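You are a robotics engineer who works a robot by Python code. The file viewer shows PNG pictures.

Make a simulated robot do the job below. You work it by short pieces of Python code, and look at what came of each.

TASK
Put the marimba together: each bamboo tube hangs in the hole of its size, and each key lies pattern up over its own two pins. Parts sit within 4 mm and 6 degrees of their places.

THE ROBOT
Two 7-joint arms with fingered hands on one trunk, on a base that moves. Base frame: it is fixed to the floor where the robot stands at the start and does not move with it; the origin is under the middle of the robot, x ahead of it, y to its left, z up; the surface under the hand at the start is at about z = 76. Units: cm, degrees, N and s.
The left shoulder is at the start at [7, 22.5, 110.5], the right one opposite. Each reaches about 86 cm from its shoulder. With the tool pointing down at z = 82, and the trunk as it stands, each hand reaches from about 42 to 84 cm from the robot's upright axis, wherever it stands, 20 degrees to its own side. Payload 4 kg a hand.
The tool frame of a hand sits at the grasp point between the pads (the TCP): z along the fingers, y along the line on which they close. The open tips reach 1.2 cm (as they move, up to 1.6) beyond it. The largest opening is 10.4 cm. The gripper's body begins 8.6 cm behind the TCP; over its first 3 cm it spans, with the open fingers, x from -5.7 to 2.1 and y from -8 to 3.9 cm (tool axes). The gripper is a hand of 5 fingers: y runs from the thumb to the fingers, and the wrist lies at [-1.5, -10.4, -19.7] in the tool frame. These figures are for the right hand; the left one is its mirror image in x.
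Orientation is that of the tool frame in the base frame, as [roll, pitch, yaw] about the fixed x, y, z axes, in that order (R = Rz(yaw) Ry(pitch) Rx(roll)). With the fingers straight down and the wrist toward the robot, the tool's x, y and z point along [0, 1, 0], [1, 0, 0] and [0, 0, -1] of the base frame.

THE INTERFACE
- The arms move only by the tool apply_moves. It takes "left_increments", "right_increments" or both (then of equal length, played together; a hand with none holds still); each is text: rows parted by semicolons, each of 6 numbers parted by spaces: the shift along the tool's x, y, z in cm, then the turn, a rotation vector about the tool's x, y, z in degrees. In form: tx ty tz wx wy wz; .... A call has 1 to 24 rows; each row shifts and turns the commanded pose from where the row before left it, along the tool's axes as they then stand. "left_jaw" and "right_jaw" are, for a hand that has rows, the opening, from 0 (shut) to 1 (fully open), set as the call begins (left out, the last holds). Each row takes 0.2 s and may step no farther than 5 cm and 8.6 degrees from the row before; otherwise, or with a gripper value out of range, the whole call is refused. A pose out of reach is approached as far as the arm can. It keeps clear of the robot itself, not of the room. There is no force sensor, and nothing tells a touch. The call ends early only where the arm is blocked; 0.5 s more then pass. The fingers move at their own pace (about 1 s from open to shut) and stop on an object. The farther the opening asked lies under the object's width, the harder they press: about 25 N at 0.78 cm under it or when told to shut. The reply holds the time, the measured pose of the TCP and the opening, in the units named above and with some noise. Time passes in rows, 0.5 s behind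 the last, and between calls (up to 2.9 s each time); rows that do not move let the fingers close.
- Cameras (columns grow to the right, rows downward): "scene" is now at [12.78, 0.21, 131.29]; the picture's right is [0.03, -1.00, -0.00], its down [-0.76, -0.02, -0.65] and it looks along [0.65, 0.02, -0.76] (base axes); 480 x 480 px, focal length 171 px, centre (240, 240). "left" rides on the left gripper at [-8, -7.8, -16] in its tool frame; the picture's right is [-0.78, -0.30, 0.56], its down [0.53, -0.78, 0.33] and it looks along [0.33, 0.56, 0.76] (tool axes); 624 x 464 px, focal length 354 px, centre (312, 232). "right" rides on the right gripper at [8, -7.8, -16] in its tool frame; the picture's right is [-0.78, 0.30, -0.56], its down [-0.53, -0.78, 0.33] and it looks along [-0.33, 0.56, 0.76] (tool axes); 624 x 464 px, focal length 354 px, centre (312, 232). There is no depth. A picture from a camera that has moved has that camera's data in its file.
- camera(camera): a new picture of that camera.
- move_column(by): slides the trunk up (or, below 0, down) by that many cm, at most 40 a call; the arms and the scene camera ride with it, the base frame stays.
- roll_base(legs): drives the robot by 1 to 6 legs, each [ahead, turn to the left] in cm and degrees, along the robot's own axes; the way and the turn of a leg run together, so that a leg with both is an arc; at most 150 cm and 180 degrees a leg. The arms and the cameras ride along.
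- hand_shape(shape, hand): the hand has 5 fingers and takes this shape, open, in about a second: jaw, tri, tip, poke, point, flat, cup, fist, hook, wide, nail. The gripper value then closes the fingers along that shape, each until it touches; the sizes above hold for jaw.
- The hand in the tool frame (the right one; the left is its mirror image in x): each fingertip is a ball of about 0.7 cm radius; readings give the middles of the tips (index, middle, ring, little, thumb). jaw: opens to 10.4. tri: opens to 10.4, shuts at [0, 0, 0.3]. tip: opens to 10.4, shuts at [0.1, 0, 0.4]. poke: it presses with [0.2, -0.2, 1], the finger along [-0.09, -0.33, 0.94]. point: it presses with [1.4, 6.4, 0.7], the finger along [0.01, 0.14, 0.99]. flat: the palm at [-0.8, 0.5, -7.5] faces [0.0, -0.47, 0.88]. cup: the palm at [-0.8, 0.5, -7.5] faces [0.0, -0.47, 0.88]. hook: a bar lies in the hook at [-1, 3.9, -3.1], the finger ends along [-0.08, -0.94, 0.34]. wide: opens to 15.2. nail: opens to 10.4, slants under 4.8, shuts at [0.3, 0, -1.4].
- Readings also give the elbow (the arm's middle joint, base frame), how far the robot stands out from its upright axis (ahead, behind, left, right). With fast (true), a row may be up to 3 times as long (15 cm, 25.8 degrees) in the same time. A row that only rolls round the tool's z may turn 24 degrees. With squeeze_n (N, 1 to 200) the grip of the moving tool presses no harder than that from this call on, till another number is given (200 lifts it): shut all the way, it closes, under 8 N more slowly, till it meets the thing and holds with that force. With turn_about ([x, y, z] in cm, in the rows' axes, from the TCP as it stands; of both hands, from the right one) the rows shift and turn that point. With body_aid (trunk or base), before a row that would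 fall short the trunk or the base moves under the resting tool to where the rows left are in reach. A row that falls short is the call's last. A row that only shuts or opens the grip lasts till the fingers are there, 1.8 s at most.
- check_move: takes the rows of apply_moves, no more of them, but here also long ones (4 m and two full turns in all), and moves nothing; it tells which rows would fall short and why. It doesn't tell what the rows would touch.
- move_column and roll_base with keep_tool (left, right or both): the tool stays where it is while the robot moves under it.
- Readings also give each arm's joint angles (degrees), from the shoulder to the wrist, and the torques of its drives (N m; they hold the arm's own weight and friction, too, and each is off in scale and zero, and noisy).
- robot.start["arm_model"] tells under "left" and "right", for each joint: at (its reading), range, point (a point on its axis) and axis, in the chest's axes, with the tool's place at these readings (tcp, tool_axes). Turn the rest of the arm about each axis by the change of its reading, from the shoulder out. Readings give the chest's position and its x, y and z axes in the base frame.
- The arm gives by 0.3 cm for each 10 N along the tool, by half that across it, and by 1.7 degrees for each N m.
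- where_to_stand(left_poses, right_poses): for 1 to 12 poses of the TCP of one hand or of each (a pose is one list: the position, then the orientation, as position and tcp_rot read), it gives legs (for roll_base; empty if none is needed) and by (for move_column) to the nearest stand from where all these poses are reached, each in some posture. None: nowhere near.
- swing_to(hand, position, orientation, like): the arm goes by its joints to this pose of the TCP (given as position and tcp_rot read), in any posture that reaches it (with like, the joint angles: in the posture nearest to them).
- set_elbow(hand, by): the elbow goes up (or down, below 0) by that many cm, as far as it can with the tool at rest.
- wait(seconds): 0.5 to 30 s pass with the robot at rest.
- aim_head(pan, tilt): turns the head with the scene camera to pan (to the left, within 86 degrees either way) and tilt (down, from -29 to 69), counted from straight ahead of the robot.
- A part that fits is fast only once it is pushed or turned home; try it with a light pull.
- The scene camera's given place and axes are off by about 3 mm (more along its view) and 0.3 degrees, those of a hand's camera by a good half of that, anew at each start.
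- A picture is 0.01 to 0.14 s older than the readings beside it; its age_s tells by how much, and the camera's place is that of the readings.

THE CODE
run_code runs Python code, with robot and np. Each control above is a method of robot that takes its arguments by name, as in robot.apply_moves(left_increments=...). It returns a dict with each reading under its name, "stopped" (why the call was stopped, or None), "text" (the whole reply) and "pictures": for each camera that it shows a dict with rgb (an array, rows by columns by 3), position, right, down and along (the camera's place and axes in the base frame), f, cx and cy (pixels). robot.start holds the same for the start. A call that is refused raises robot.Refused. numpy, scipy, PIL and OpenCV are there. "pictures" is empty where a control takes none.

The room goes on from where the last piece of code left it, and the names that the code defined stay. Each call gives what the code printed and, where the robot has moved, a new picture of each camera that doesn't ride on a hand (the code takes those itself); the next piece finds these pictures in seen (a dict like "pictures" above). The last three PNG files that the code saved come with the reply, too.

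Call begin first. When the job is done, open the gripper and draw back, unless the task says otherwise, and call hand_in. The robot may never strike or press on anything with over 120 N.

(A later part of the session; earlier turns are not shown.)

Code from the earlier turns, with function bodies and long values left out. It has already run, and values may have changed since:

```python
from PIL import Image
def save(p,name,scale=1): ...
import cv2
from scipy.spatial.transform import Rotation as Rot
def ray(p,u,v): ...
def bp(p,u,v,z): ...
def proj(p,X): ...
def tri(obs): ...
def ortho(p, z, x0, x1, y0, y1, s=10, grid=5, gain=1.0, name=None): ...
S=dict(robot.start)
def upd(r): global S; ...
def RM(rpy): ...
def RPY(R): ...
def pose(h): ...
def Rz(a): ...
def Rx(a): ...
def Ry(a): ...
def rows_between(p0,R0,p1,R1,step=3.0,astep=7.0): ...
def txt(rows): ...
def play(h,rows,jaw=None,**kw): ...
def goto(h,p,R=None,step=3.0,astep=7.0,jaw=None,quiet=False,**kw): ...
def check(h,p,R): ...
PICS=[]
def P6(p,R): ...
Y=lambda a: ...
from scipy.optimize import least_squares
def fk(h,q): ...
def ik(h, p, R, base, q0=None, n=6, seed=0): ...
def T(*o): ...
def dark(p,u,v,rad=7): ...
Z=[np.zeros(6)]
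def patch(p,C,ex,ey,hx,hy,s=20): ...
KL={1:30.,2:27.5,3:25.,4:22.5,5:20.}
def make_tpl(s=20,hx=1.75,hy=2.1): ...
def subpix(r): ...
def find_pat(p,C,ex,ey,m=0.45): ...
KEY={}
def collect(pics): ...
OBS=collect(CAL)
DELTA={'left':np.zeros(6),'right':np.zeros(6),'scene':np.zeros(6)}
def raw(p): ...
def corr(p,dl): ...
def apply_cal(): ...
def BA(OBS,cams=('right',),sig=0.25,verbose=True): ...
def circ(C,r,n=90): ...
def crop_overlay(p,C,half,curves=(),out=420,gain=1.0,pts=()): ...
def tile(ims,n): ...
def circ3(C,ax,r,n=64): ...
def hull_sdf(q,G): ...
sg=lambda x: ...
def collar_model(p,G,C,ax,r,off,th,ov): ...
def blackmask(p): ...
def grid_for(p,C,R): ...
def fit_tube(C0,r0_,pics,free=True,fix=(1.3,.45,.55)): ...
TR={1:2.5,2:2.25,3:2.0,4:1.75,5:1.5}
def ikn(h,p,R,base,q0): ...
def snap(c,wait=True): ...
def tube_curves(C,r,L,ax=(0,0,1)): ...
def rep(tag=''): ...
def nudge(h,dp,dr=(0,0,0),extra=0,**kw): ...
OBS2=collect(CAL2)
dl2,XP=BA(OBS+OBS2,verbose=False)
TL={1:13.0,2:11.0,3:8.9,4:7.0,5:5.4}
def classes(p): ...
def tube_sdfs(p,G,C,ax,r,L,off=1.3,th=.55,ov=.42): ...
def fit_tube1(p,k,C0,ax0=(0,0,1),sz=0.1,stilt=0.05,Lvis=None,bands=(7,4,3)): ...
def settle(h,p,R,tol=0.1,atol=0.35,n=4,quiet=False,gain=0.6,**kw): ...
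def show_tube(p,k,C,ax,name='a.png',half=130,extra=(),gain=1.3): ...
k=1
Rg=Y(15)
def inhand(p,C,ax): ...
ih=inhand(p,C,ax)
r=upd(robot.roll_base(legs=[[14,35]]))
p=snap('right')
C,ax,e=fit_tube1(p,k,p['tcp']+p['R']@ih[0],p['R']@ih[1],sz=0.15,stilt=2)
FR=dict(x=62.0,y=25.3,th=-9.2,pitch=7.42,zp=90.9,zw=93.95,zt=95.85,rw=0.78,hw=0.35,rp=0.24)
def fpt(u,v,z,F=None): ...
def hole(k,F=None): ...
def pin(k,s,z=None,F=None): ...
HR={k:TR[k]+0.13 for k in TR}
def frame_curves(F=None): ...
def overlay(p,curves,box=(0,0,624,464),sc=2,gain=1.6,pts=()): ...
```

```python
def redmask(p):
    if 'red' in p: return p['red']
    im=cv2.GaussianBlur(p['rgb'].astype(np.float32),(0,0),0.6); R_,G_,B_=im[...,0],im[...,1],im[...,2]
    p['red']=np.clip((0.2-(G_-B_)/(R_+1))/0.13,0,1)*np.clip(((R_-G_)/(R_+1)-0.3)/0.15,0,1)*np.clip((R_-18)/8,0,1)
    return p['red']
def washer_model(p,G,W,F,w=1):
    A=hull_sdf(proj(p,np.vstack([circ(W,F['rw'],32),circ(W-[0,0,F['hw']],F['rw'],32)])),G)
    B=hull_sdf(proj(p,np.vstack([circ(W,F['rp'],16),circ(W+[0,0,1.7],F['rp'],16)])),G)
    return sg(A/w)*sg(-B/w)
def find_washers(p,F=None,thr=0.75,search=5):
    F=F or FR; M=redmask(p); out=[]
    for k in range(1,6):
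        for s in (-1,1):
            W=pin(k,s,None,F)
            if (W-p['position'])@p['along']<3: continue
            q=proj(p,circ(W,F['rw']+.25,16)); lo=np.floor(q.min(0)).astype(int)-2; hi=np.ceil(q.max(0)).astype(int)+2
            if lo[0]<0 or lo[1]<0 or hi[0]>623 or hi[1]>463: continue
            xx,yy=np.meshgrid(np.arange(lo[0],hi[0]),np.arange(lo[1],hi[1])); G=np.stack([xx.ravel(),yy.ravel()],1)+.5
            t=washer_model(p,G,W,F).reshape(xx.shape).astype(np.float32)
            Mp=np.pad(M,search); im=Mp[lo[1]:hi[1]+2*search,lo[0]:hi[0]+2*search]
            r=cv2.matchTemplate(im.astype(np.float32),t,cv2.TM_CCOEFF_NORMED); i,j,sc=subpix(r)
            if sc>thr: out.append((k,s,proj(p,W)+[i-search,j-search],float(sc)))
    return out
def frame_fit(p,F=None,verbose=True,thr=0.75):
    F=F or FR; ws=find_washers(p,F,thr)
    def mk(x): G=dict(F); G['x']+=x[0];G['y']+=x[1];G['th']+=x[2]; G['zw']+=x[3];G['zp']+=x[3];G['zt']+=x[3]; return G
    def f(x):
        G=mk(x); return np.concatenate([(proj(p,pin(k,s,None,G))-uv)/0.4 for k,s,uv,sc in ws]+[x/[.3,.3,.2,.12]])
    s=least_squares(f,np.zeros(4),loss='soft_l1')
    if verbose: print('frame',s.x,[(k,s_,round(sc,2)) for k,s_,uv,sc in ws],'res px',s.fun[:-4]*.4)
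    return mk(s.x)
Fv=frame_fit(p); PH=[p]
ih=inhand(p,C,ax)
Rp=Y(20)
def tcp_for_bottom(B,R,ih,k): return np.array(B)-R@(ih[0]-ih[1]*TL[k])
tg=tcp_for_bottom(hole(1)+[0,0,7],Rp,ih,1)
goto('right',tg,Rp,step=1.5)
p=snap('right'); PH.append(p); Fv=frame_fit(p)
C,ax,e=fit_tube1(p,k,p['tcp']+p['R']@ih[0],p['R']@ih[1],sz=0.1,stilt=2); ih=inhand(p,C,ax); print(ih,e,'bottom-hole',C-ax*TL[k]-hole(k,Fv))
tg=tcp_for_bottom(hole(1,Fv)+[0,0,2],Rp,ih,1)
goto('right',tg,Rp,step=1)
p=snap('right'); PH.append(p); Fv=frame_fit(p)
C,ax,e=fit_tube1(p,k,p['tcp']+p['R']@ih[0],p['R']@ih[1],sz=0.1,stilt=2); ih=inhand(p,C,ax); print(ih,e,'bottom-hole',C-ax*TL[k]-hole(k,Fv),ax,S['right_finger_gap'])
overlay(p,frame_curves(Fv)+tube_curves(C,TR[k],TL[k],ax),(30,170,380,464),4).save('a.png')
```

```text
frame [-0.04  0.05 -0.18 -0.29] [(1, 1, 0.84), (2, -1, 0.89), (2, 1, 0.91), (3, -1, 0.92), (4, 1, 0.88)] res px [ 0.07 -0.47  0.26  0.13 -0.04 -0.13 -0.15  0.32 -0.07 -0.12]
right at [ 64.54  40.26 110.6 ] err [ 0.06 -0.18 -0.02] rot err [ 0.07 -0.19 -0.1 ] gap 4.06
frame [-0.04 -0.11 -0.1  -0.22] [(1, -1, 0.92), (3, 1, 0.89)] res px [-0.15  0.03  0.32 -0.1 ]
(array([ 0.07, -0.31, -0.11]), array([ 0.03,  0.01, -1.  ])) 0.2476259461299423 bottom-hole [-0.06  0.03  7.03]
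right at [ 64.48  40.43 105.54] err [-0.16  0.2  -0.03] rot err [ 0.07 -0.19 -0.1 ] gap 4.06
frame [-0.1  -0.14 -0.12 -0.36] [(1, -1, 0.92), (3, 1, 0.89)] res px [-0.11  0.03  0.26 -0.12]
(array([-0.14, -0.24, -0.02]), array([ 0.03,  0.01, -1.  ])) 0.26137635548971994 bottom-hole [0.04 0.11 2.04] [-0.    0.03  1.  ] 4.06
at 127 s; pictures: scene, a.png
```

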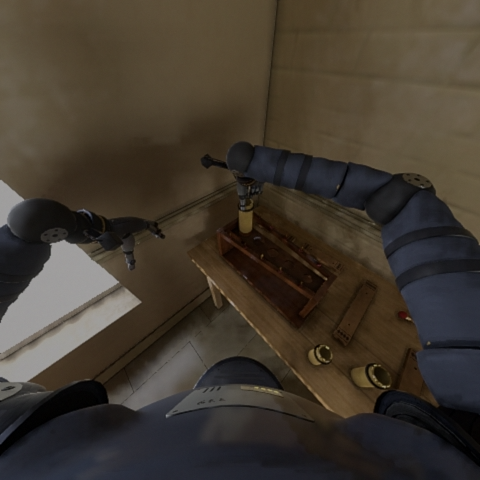

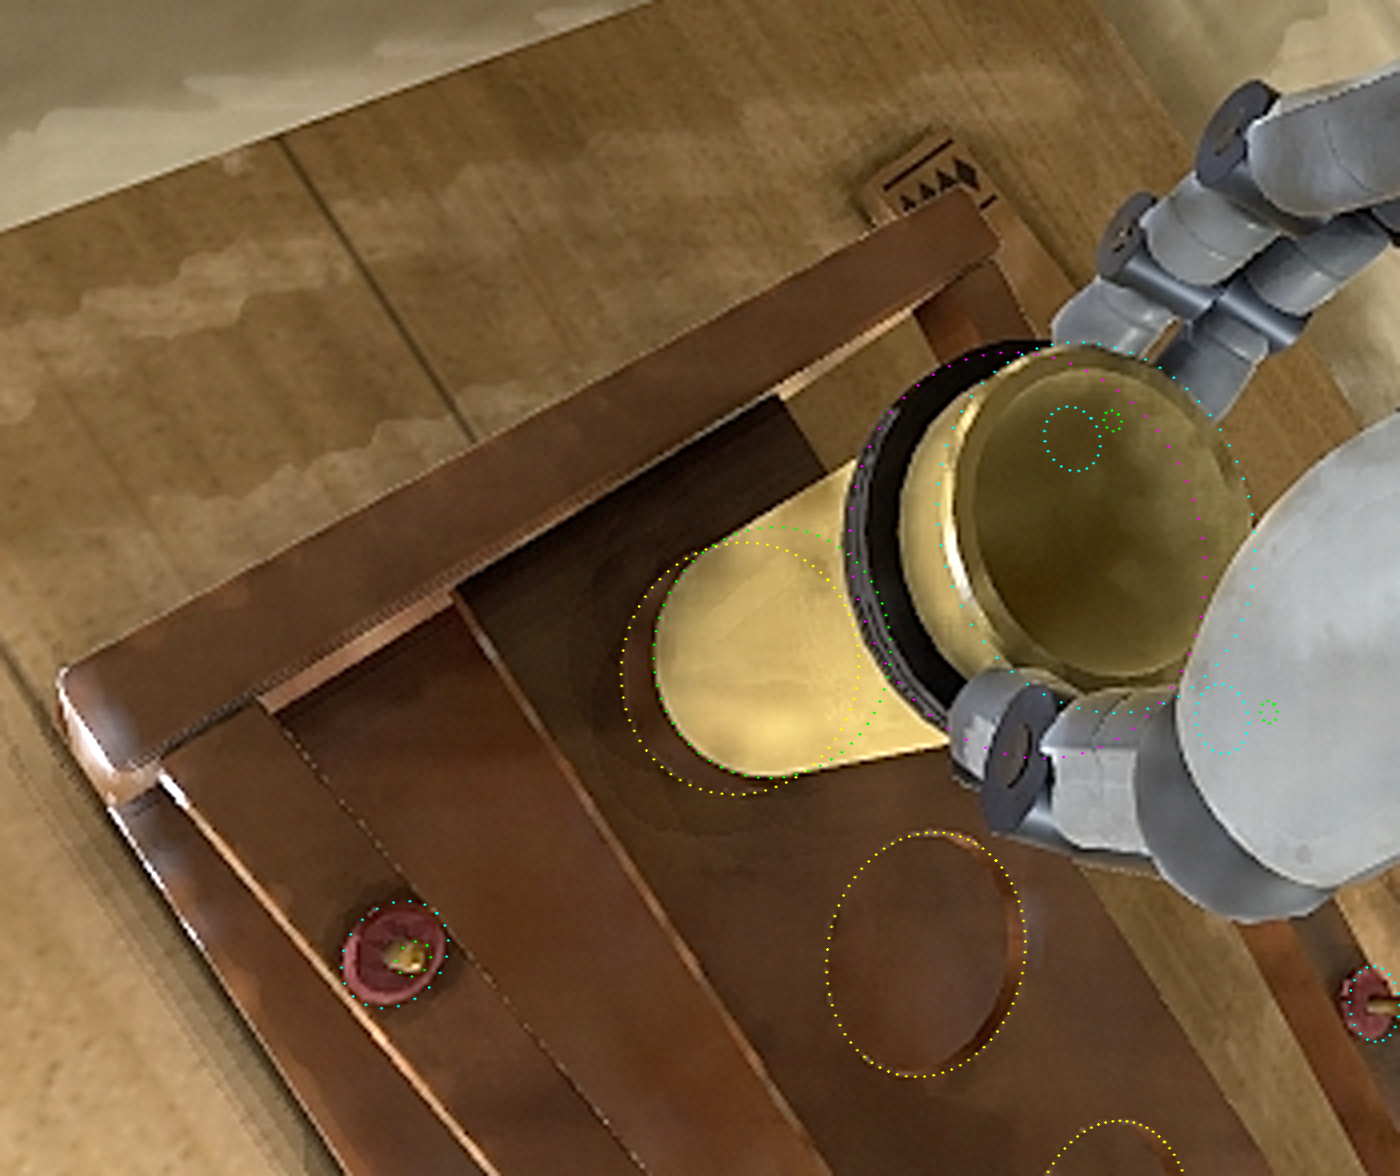

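```python
def measure_tube(k,verbose=False):
    global ih,p,Fv,C,ax
    p=snap('right'); Fv=frame_fit(p,verbose=verbose)
    C,ax,e=fit_tube1(p,k,p['tcp']+p['R']@ih[0],p['R']@ih[1],sz=0.1,stilt=2); ih=inhand(p,C,ax)
    d_=C-ax*TL[k]-hole(k,Fv)
    print('inhand',ih[0],ih[1],round(e,2),'bottom-hole',d_,'ax',ax,'tcp',p['tcp'],'gap',S['right_finger_gap'])
    return d_
def vbox(p,X,w=170,h=140):
    u,v=proj(p,X).astype(int); u=int(np.clip(u,w,624-w)); v=int(np.clip(v,h,464-h)); return (u-w,v-h,u+w,v+h)
def show_ins(k,name='a.png'): overlay(p,frame_curves(Fv)+tube_curves(C,TR[k],TL[k],ax),vbox(p,C-ax*TL[k]*.6),3).save(name)
def vmove(dp,step=0.5):
    R=pose('right')[1]; n=int(np.ceil(np.linalg.norm(dp)/step))
    return play('right',[np.r_[R.T@np.array(dp,float)/n,0,0,0]]*n)
vmove([-0.04,-0.1,-1.5]); d_=measure_tube(1); show_ins(1)
```

```text
inhand [ 0.06 -0.19 -0.02] [ 0.05 -0.01 -1.  ] 0.27 bottom-hole [ 0.24 -0.16  0.54] ax [-0.03  0.04  1.  ] tcp [ 64.44  40.27 104.09] gap 4.06
at 128 s; pictures: scene, a.png
```

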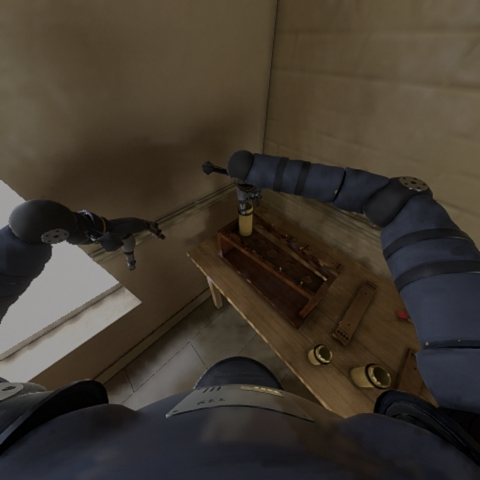

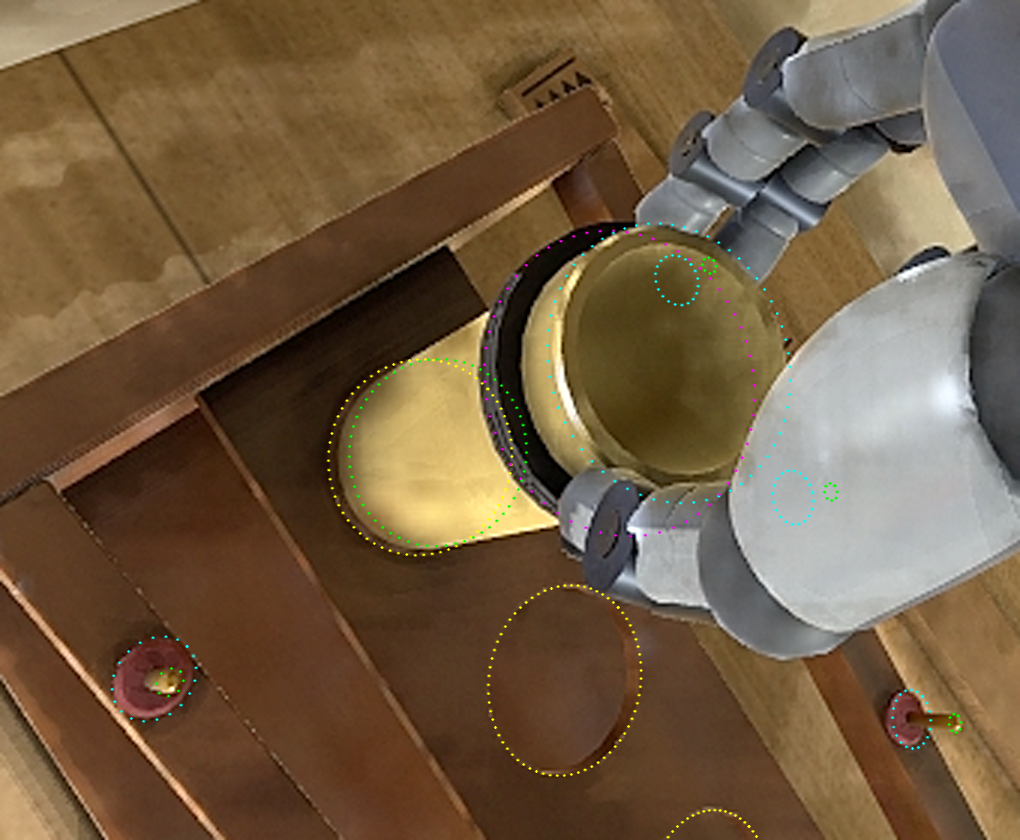

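```python
def classes_frame(p):
    p.pop('cls',None); K,Yl,F=classes(p)
    im=cv2.GaussianBlur(p['rgb'].astype(np.float32),(0,0),0.5); R_,G_,B_=im[...,0],im[...,1],im[...,2]
    Y2=np.clip((G_-38)/26,0,1)*np.clip((R_-B_-8)/12,0,1)*np.clip((G_/(R_+1)-0.6)/0.08,0,1)
    p['cls']=(K,np.maximum(Yl,Y2),F)
for q in PH+[p]:
    classes_frame(q); Fq=frame_fit(q,verbose=False)
    C,ax,e=fit_tube1(q,k,q['tcp']+q['R']@np.array([0,-.3,-.1]),q['R']@np.array([.03,0,-1]),sz=0.1,stilt=2)
    print(inhand(q,C,ax),round(e,2),C-ax*TL[k]-hole(k,Fq))
ih=inhand(p,C,ax); show_ins(1)
def measure_tube(k,verbose=False):
    global ih,p,Fv,C,ax
    p=snap('right'); Fv=frame_fit(p,verbose=verbose); classes_frame(p)
    C,ax,e=fit_tube1(p,k,p['tcp']+p['R']@ih[0],p['R']@ih[1],sz=0.05,stilt=2); ih=inhand(p,C,ax)
    d_=C-ax*TL[k]-hole(k,Fv)
    print('inhand',ih[0],ih[1],round(e,2),'bottom-hole',d_,'ax',ax,'tcp',p['tcp'],'gap',S['right_finger_gap'])
    return d_
```

```text
(array([ 0.08, -0.37, -0.34]), array([ 0.04, -0.  , -1.  ])) 0.25 [ -0.2  -11.61   8.68]
(array([ 0.08, -0.32, -0.15]), array([ 0.03,  0.01, -1.  ])) 0.25 [-0.09  0.05  7.07]
(array([-0.13, -0.26, -0.07]), array([ 0.02,  0.01, -1.  ])) 0.26 [0.01 0.12 2.08]
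(array([ 0.08, -0.21, -0.1 ]), array([ 0.04, -0.  , -1.  ])) 0.26 [ 0.08 -0.09  0.61]
at 128 s; pictures: a.png
```

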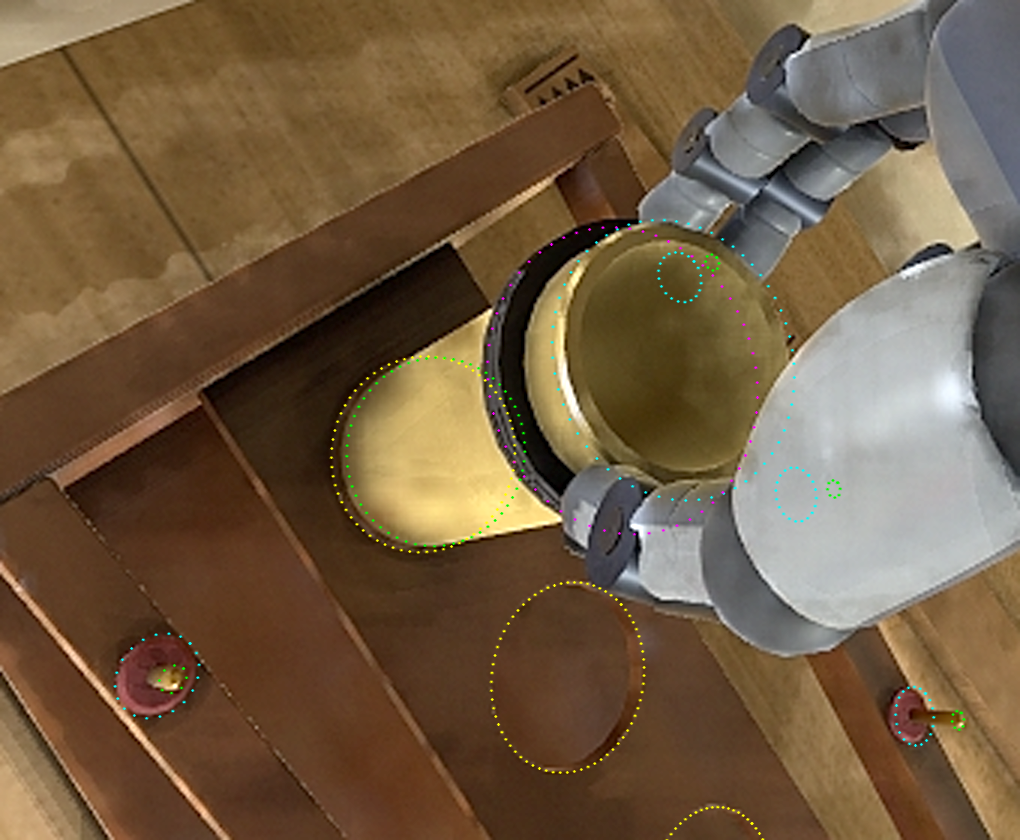

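```python
MOUNT={}
for h in ('left','right'):
    ps=[q for q in PICS if q['cam']==h]
    ts=np.array([q['R'].T@(raw(q)[0]-q['tcp']) for q in ps]); Rs=Rot.from_matrix([q['R'].T@raw(q)[1] for q in ps])
    MOUNT[h]=(np.median(ts,0),Rs.mean().as_matrix()); print(MOUNT[h][0],ts.std(0),np.degrees((Rs*Rs.mean().inv()).magnitude()).max())
print([ (q['R'].T@(raw(q)[0]-q['tcp'])) for q in PH])
vmove([-0.03,0.02,-1.2],0.3); d_=measure_tube(1); show_ins(1)
```

```text
[ -7.97  -7.75 -15.96] [0.05 0.07 0.13] 0.15602033888525382
[  8.08  -7.85 -16.  ] [0.06 0.08 0.08] 0.30209609989314573
[array([  8.13,  -7.93, -16.07]), array([  8.16,  -7.91, -16.1 ]), array([  7.89,  -7.82, -16.06])]
inhand [ 0.26 -0.31 -0.07] [ 0.07 -0.02 -1.  ] 0.29 bottom-hole [ 0.39 -0.3  -0.57] ax [-0.05  0.05  1.  ] tcp [ 64.5   40.22 102.95] gap 4.06
at 130 s; pictures: scene, a.png
```

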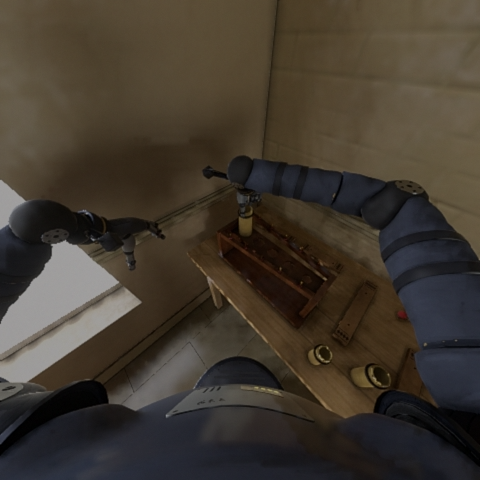

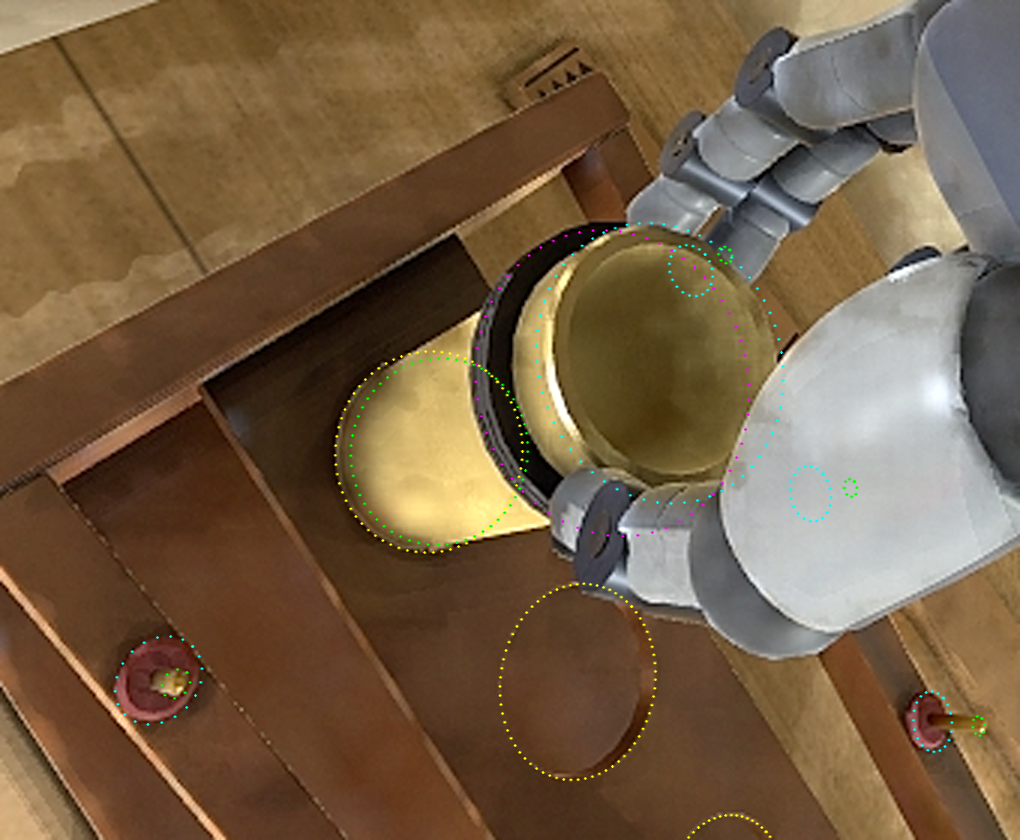

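```python
def fix_tool(p):
    if p['cam']=='scene': return
    t,R=raw(p); tm,Rm=MOUNT[p['cam']]
    if 'tcp_read' not in p: p['tcp_read'],p['R_read']=p['tcp'],p['R']
    p['R']=Rot.from_matrix(R@Rm.T).as_matrix(); p['tcp']=t-p['R']@tm
MOUNT['right']=(np.array([8.03,-7.82,-16.0]),MOUNT['right'][1]); MOUNT['left']=(np.array([-8.0,-7.8,-16.0]),MOUNT['left'][1])
for q in PICS: fix_tool(q)
_snap=snap
def snap(c,wait=True):
    q=_snap(c,wait); fix_tool(q); return q
def shift_in_image(pa,pb,X,half=28):
    u,v=proj(pa,X).astype(int)
    A=pa['rgb'][v-half:v+half,u-half:u+half].astype(np.float32).sum(2); B=pb['rgb'][v-half-10:v+half+10,u-half-10:u+half+10].astype(np.float32).sum(2)
    i,j,sc=subpix(cv2.matchTemplate(B,A,cv2.TM_CCOEFF_NORMED)); return np.array([i-10,j-10,sc])
pref=PICS[-2]; Xref=pref['tcp']+pref['R']@np.array([1.9,-1.3,0.6])
print(shift_in_image(pref,p,Xref))
for i in range(2):
    vmove([0.04,-0.05,-1.8],0.45); q=snap('right'); print(shift_in_image(pref,q,Xref),q['tcp'],q['tcp_read'],S['right_finger_gap'])
p=q; Fv=frame_fit(p)
overlay(p,frame_curves(Fv),vbox(p,hole(1)),3).save('a.png')
```

```text
[0.01 0.02 0.99]
[ 0.42 -0.74  0.91] [ 64.29  40.4  101.1 ] [ 64.38  40.32 101.25] 4.13
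[-0.03  0.18  0.96] [64.41 40.19 99.23] [64.37 40.12 99.35] 4.1
frame [ 0.07 -0.1  -0.15 -0.39] [(1, -1, 0.89), (3, 1, 0.82)] res px [-0.08  0.04  0.18 -0.1 ]
at 134 s; pictures: scene, a.png
```

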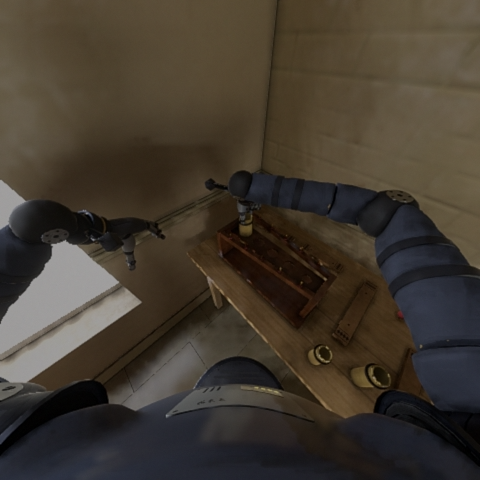

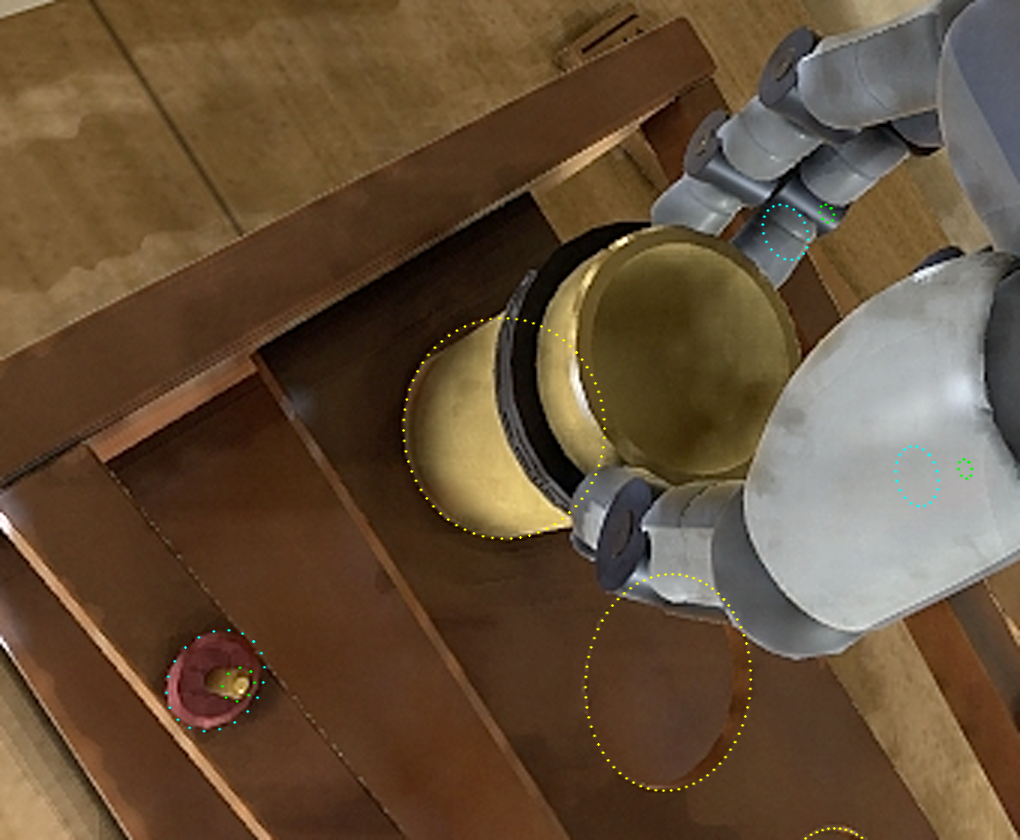

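```python
vmove([0.2,-0.15,-3.2],0.5); q=snap('right'); print(shift_in_image(pref,q,Xref),q['tcp'],q['tcp_read'],S['right_finger_gap'])
vmove([0.1,-0.05,-2.9],0.4); q=snap('right'); print(shift_in_image(pref,q,Xref),q['tcp'],q['tcp_read'],S['right_finger_gap'])
p=q; Fv=frame_fit(p); classes_frame(p)
TL1=TL[1]; TL[1]=2.0
C,ax,e=fit_tube1(p,k,p['tcp']+p['R']@np.array([0.08,-.3,-.1]),sz=0.1,stilt=1); print(inhand(p,C,ax),C-hole(1,Fv),e)
overlay(p,frame_curves(Fv)+tube_curves(C,TR[1],2,ax),vbox(p,hole(1),200,160),3).save('a.png'); TL[1]=TL1
```

```text
[ 1.36 -0.04  0.85] [64.52 40.12 96.14] [64.65 40.09 96.11] 4.1
[1.29 0.11 0.63] [64.62 40.03 93.19] [64.58 40.   93.15] 4.1
frame [ 0.06 -0.05 -0.    0.  ] [(1, -1, 0.88)] res px [-0. -0.]
(array([-0.12, -0.14, -0.02]), array([-0.05, -0.03, -1.  ])) [ 0.1  -0.03  2.31] 0.4327323536761753
at 139 s; pictures: scene, a.png
```

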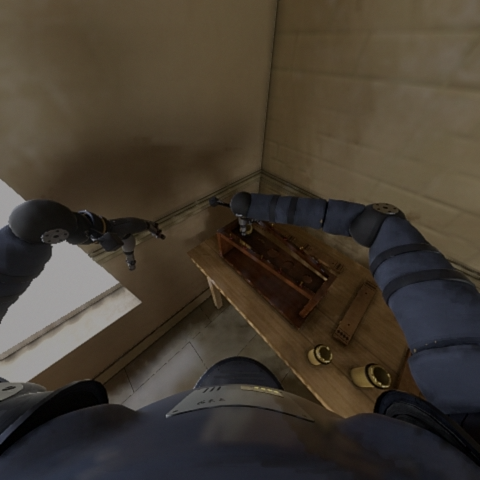

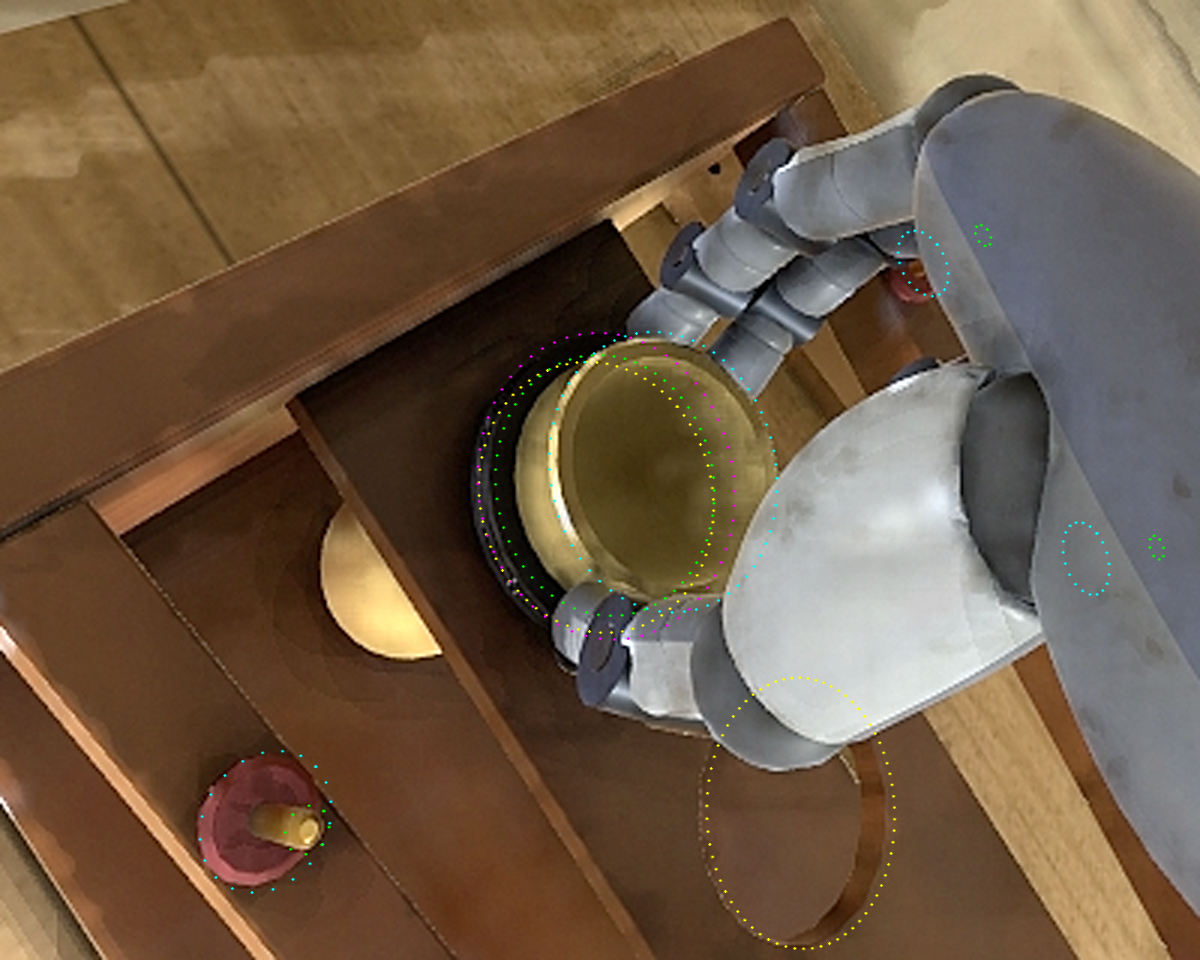

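```python
vmove([-0.05,0,-0.45],0.25); q=snap('right'); print(shift_in_image(p,q,p['tcp']+p['R']@np.array([1.9,-1.3,0.6])),q['tcp'],q['tcp_read'])
play('right',Z,jaw=(2*TR[k]+1.0)/10.4); print(S['right_finger_gap'])
q2=snap('right')
vmove([0,0,3],0.75); vmove([0,0,7],2)
p=snap('right'); Fv=frame_fit(p); PH.append(p)
tile([crop_overlay(x,hole(1)+[0,0,1],110,out=500,gain=1.6) for x in (q,q2)],2).save('b.png')
overlay(p,frame_curves(Fv)+tube_curves(hole(1,Fv)+[0,0,1.85],TR[1],2),vbox(p,hole(1),200,160),3).save('a.png')
```

```text
[-0.01  0.33  0.98] [64.52 40.11 92.97] [64.68 39.99 93.  ]
6.13
frame [-0.03 -0.18 -0.12 -0.2 ] [(1, -1, 0.9), (1, 1, 0.84), (3, 1, 0.85)] res px [-0.05  0.18  0.35 -0.37 -0.16 -0.03]
at 146 s; pictures: scene, b.png, a.png
```

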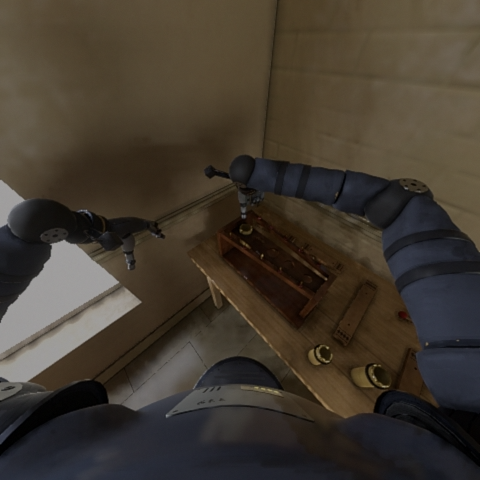

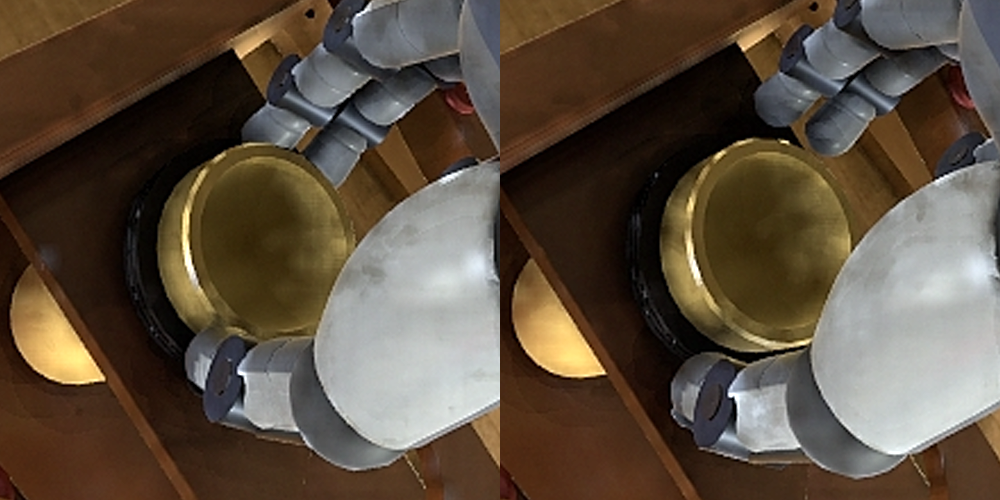

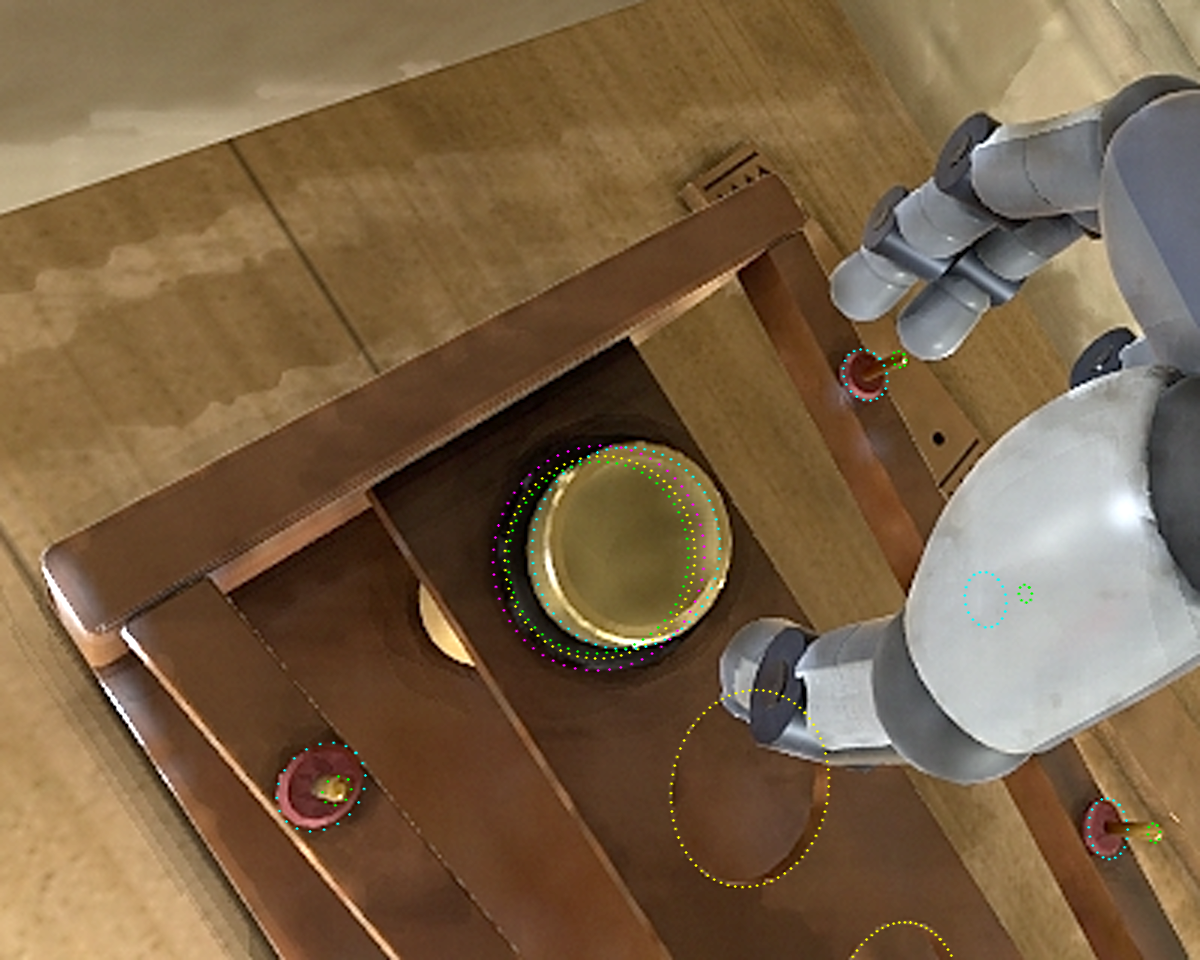

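```python
FV=[PH[0],PH[1],PH[2],p]
views=[([62,28,104],Y(15)),([60,18,104],Y(10)),([60,6,104],Y(35)),([63,10,102],Y(81)),([66,22,102],Y(81)),([68,33,102],Y(81)),([60,30,102],Y(81))]
ims=[]
for p_,R_ in views:
    t=check('right',p_,R_)
    if not t.startswith('every'): print(t); continue
    goto('right',p_,R_,jaw=1.0,quiet=True)
    q=snap('right'); FV.append(q); Fq=frame_fit(q); print(q['id'],S['right_joint angles'],S['right_elbow'])
    ims.append(np.array(overlay(q,frame_curves(Fq),sc=1)))
tile(ims[:4],2).save('a.png'); tile(ims[4:],2).save('b.png')
```

```text
frame [-0.04 -0.2  -0.26 -0.28] [(1, 1, 0.83), (2, -1, 0.89), (2, 1, 0.85), (3, -1, 0.91), (3, 1, 0.88), (5, 1, 0.84)] res px [ 0.3  -0.45  0.15  0.12 -0.23  0.   -0.22  0.1  -0.13  0.16  0.22 -0.25]
47 [93.6, 30.3, -90.6, 111.0, 57.0, -96.9, 99.2] [64.69, -4.5, 123.73]
frame [ 0.01 -0.01 -0.08 -0.36] [(1, 1, 0.87), (2, 1, 0.88), (3, -1, 0.89), (3, 1, 0.87), (4, -1, 0.92), (4, 1, 0.88)] res px [-0.12 -0.36  0.22 -0.21  0.6   0.25  0.05  0.15 -0.33  0.03 -0.23 -0.05]
48 [93.9, 44.2, -90.1, 130.2, 58.7, -103.2, 107.2] [64.46, -12.5, 123.41]
right hand would fall short: row 1 (row 1: joint 4 at its end (1 is at the shoulder); short by 3.6 cm and 7.0 degrees; the last pose is in reach with the trunk moved by -10.0 cm; with body_aid the robot looks for a place from which the rows are in reach)
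right fingertips at the last pose, as now bent (base frame): [[64.2, 10.1, 103.8], [65.2, 8.6, 103.6], [60.8, 3.5, 109.6], [61.2, 2.5, 110.2], [55.0, 2.6, 104.0]]
frame [ 0.05  0.45 -0.08 -0.33] [(1, -1, 0.85), (1, 1, 0.76), (2, -1, 0.84), (2, 1, 0.76), (3, -1, 0.86), (4, -1, 0.89), (4, 1, 0.87)] res px [ 0.27  0.09  0.22 -0.72  0.12 -0.13  0.29 -0.49 -0.23  0.13 -0.01  0.57 -0.66  0.02]
49 [88.4, 79.6, -88.7, 127.2, 87.4, -52.6, 3.5] [57.26, -31.58, 121.64]
frame [ 0.11  0.21 -0.21 -0.28] [(1, -1, 0.84), (2, -1, 0.86), (2, 1, 0.81), (3, -1, 0.9), (3, 1, 0.9), (4, 1, 0.89)] res px [ 0.15  0.13 -0.13 -0.16  0.68 -0.29 -0.33  0.33  0.02  0.06  0.01 -0.13]
50 [90.2, 56.3, -91.5, 109.7, 84.1, -52.3, 10.1] [63.48, -19.65, 122.19]
frame [ 0.03  0.2  -0.19 -0.39] [(1, -1, 0.87), (1, 1, 0.83), (2, -1, 0.86), (2, 1, 0.89)] res px [ 0.02  0.29  1.02 -0.45 -0.22 -0.02 -0.06  0.03]
51 [91.6, 36.5, -92.6, 89.0, 85.7, -51.8, 9.3] [64.93, -8.1, 122.84]
frame [ 0.16  0.1  -0.19 -0.36] [(1, -1, 0.86), (2, -1, 0.89), (3, -1, 0.88), (3, 1, 0.87)] res px [ 0.03 -0.06  0.25 -0.08 -0.44  0.3   0.16 -0.21]
52 [92.3, 41.8, -93.3, 109.3, 74.4, -54.2, 28.0] [64.77, -11.63, 122.88]
at 160 s; pictures: scene, a.png, b.png
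```

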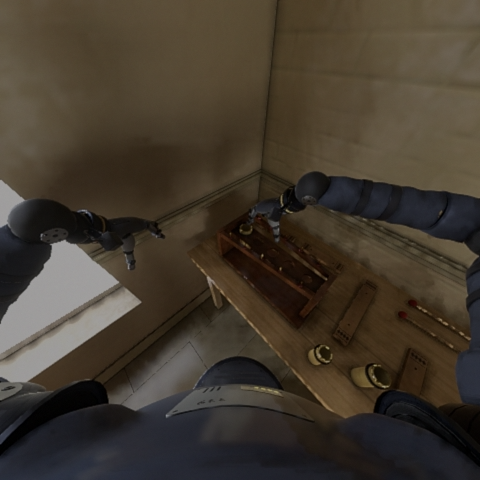

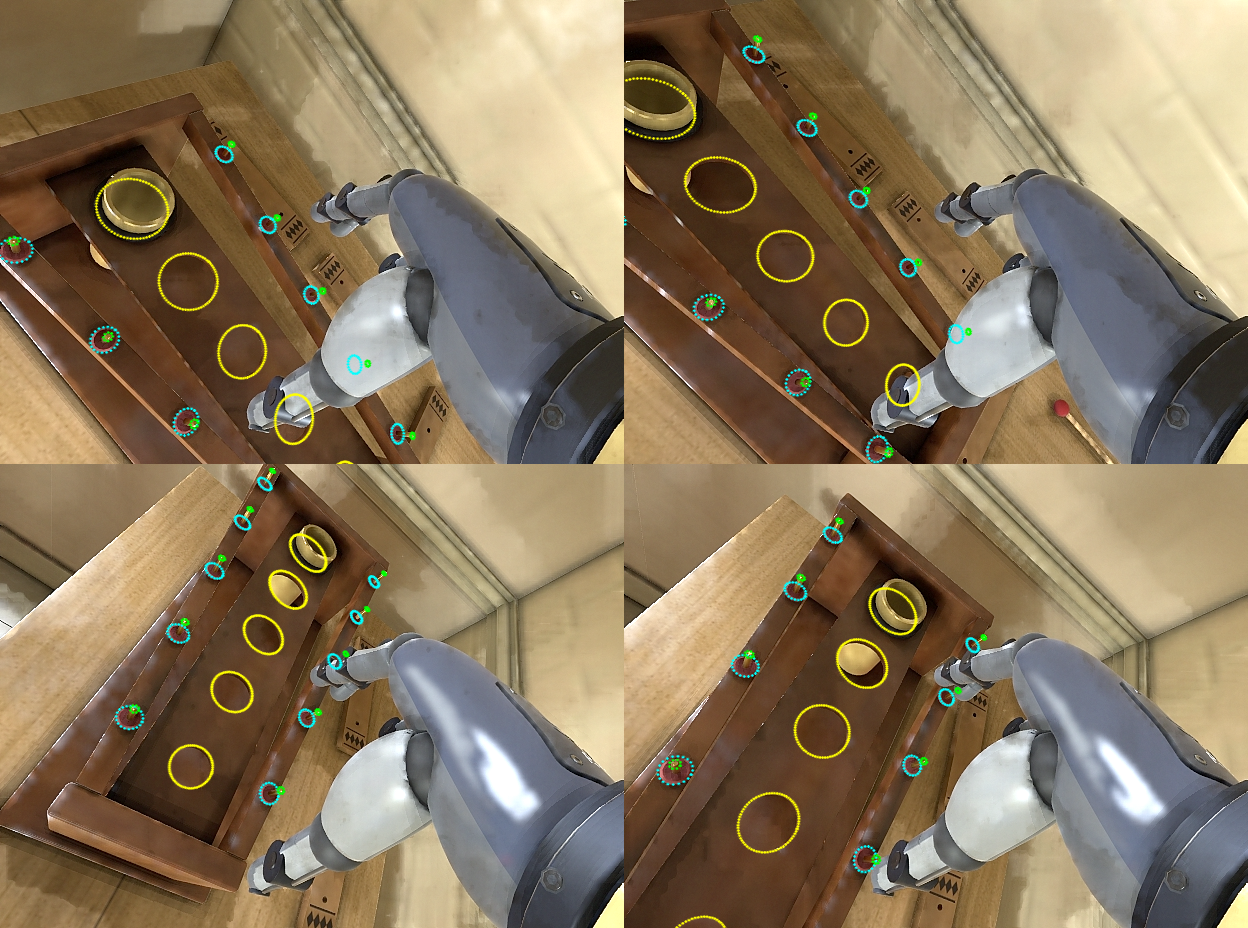

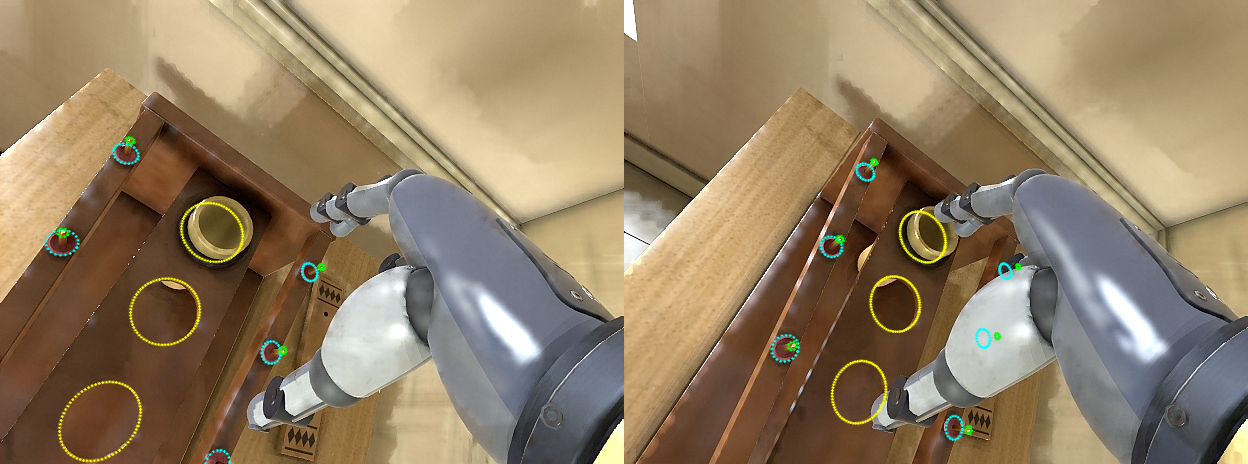

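```python
WO=[]
for q in FV:
    Fq=frame_fit(q,verbose=False)
    WO+=[(q,k_,s_,uv) for k_,s_,uv,sc in find_washers(q,Fq,0.8,3)]
print(len(WO))
ALL=OBS+OBS2
names=sorted(set(o[1] for o in ALL),key=str)
ids=sorted(set([o[0]['id'] for o in ALL]+[w[0]['id'] for w in WO]))
def un(x):
    dl_=x[:6]; F=dict(FR); F.update(x=x[6],y=x[7],th=x[8],pitch=x[9],zw=x[10]); ratio=x[11]; zk=x[12]
    X={n:np.r_[x[13+2*i:15+2*i],zk] for i,n in enumerate(names)}; o=13+2*len(names)
    V={i:x[o+6*j:o+6*j+6] for j,i in enumerate(ids)}
    return dl_,F,ratio,X,V
def f(x):
    dl_,F,ratio,X,V=un(x); cp={i:corr(PICS[i],dl_+V[i]) for i in ids}
    r=[(proj(cp[o[0]['id']],X[o[1]])-o[2])/0.15 for o in ALL]
    r+=[(proj(cp[q['id']],fpt((3-k_)*F['pitch'],s_*ratio*KL[k_],F['zw'],F))-uv)/0.3 for q,k_,s_,uv in WO]
    r+=[V[i]/[.08,.08,.08,.1,.1,.1] for i in ids]+[dl_/0.18]
    return np.concatenate(r)
x0=np.r_[np.zeros(6),62,25.3,-9.3,7.42,93.7,.276,77.05,np.concatenate([XP[n][:2] for n in names]),np.zeros(6*len(ids))]
s=least_squares(f,x0,max_nfev=12); sd=np.sqrt(np.diag(np.linalg.inv(s.jac.T@s.jac)))
print(s.x[:13].round(3).tolist(),sd[:13].round(3).tolist(),np.mean(s.fun**2))
dlB,FB,ratioB,XB,VB=un(s.x)
print('view sd',np.array(list(VB.values())).std(0))
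for kk in (1,2,3): print(kk,np.linalg.norm(XB[(kk,1)]-XB[(kk,-1)]))
```

```text
46
[-0.11, -0.021, -0.171, 0.064, -0.066, 0.023, 61.86, 25.467, -9.348, 7.35, 93.976, 0.274, 77.322] [0.09, 0.066, 0.121, 0.066, 0.061, 0.08, 0.045, 0.045, 0.1, 0.018, 0.164, 0.001, 0.169] 0.22124741296811043
view sd [0.04 0.04 0.04 0.05 0.05 0.04]
1 25.974722743090805
2 23.454558241574304
3 20.95885866350781
at 160 s; pictures: none, as the robot has not moved
```

```python
DELTA['right']=dlB; apply_cal()
FR.update({k_:FB[k_] for k_ in ('x','y','th','pitch','zw')}); FR['zp']=91.2; FR['zt']=95.95; FR['rw']=0.75; FR['rp']=0.24
for kk in (1,2,3):
    A,B=XB[(kk,-1)],XB[(kk,1)]; KEY[kk]=((A+B)/2,(B-A)/np.linalg.norm(B-A))
def vcam(i): q=dict(PICS[i]); q.update(corr(PICS[i],dlB+VB[i])); return q
def pin_curves(k_,s_,F=None):
    F=F or FR
    return [(circ(pin(k_,s_,None,F),F['rw'],60),(0,255,255)),(circ(pin(k_,s_,None,F),F['rp'],24),(0,255,255)),(circ(pin(k_,s_,F['zt'],F),0.13,16),(0,255,0))]
sel=[(49,4,-1),(50,2,-1),(51,1,-1),(50,4,1),(48,1,1),(52,3,1),(52,1,-1),(47,3,-1)]
ims=[crop_overlay(vcam(i),pin(k_,s_,94.8),24,pin_curves(k_,s_),out=330,gain=1.8) for i,k_,s_ in sel]
HR={k_:TR[k_]+0.1 for k_ in TR}
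ims+=[crop_overlay(vcam(i),hole(k_),45,[(circ(hole(k_),HR[k_],120),(255,255,0))],out=330,gain=2.2) for i,k_ in [(49,5),(50,3),(48,3),(51,2)]]
ims+=[crop_overlay(vcam(i),hole(1,FR)+[0,0,1],50,tube_curves(hole(1)+[0,0,1.85],2.45,1.3),out=330,gain=1.6) for i in [47,50,51,52]]
tile(ims,4).save('a.png')
```

```text
at 160 s; pictures: a.png
```

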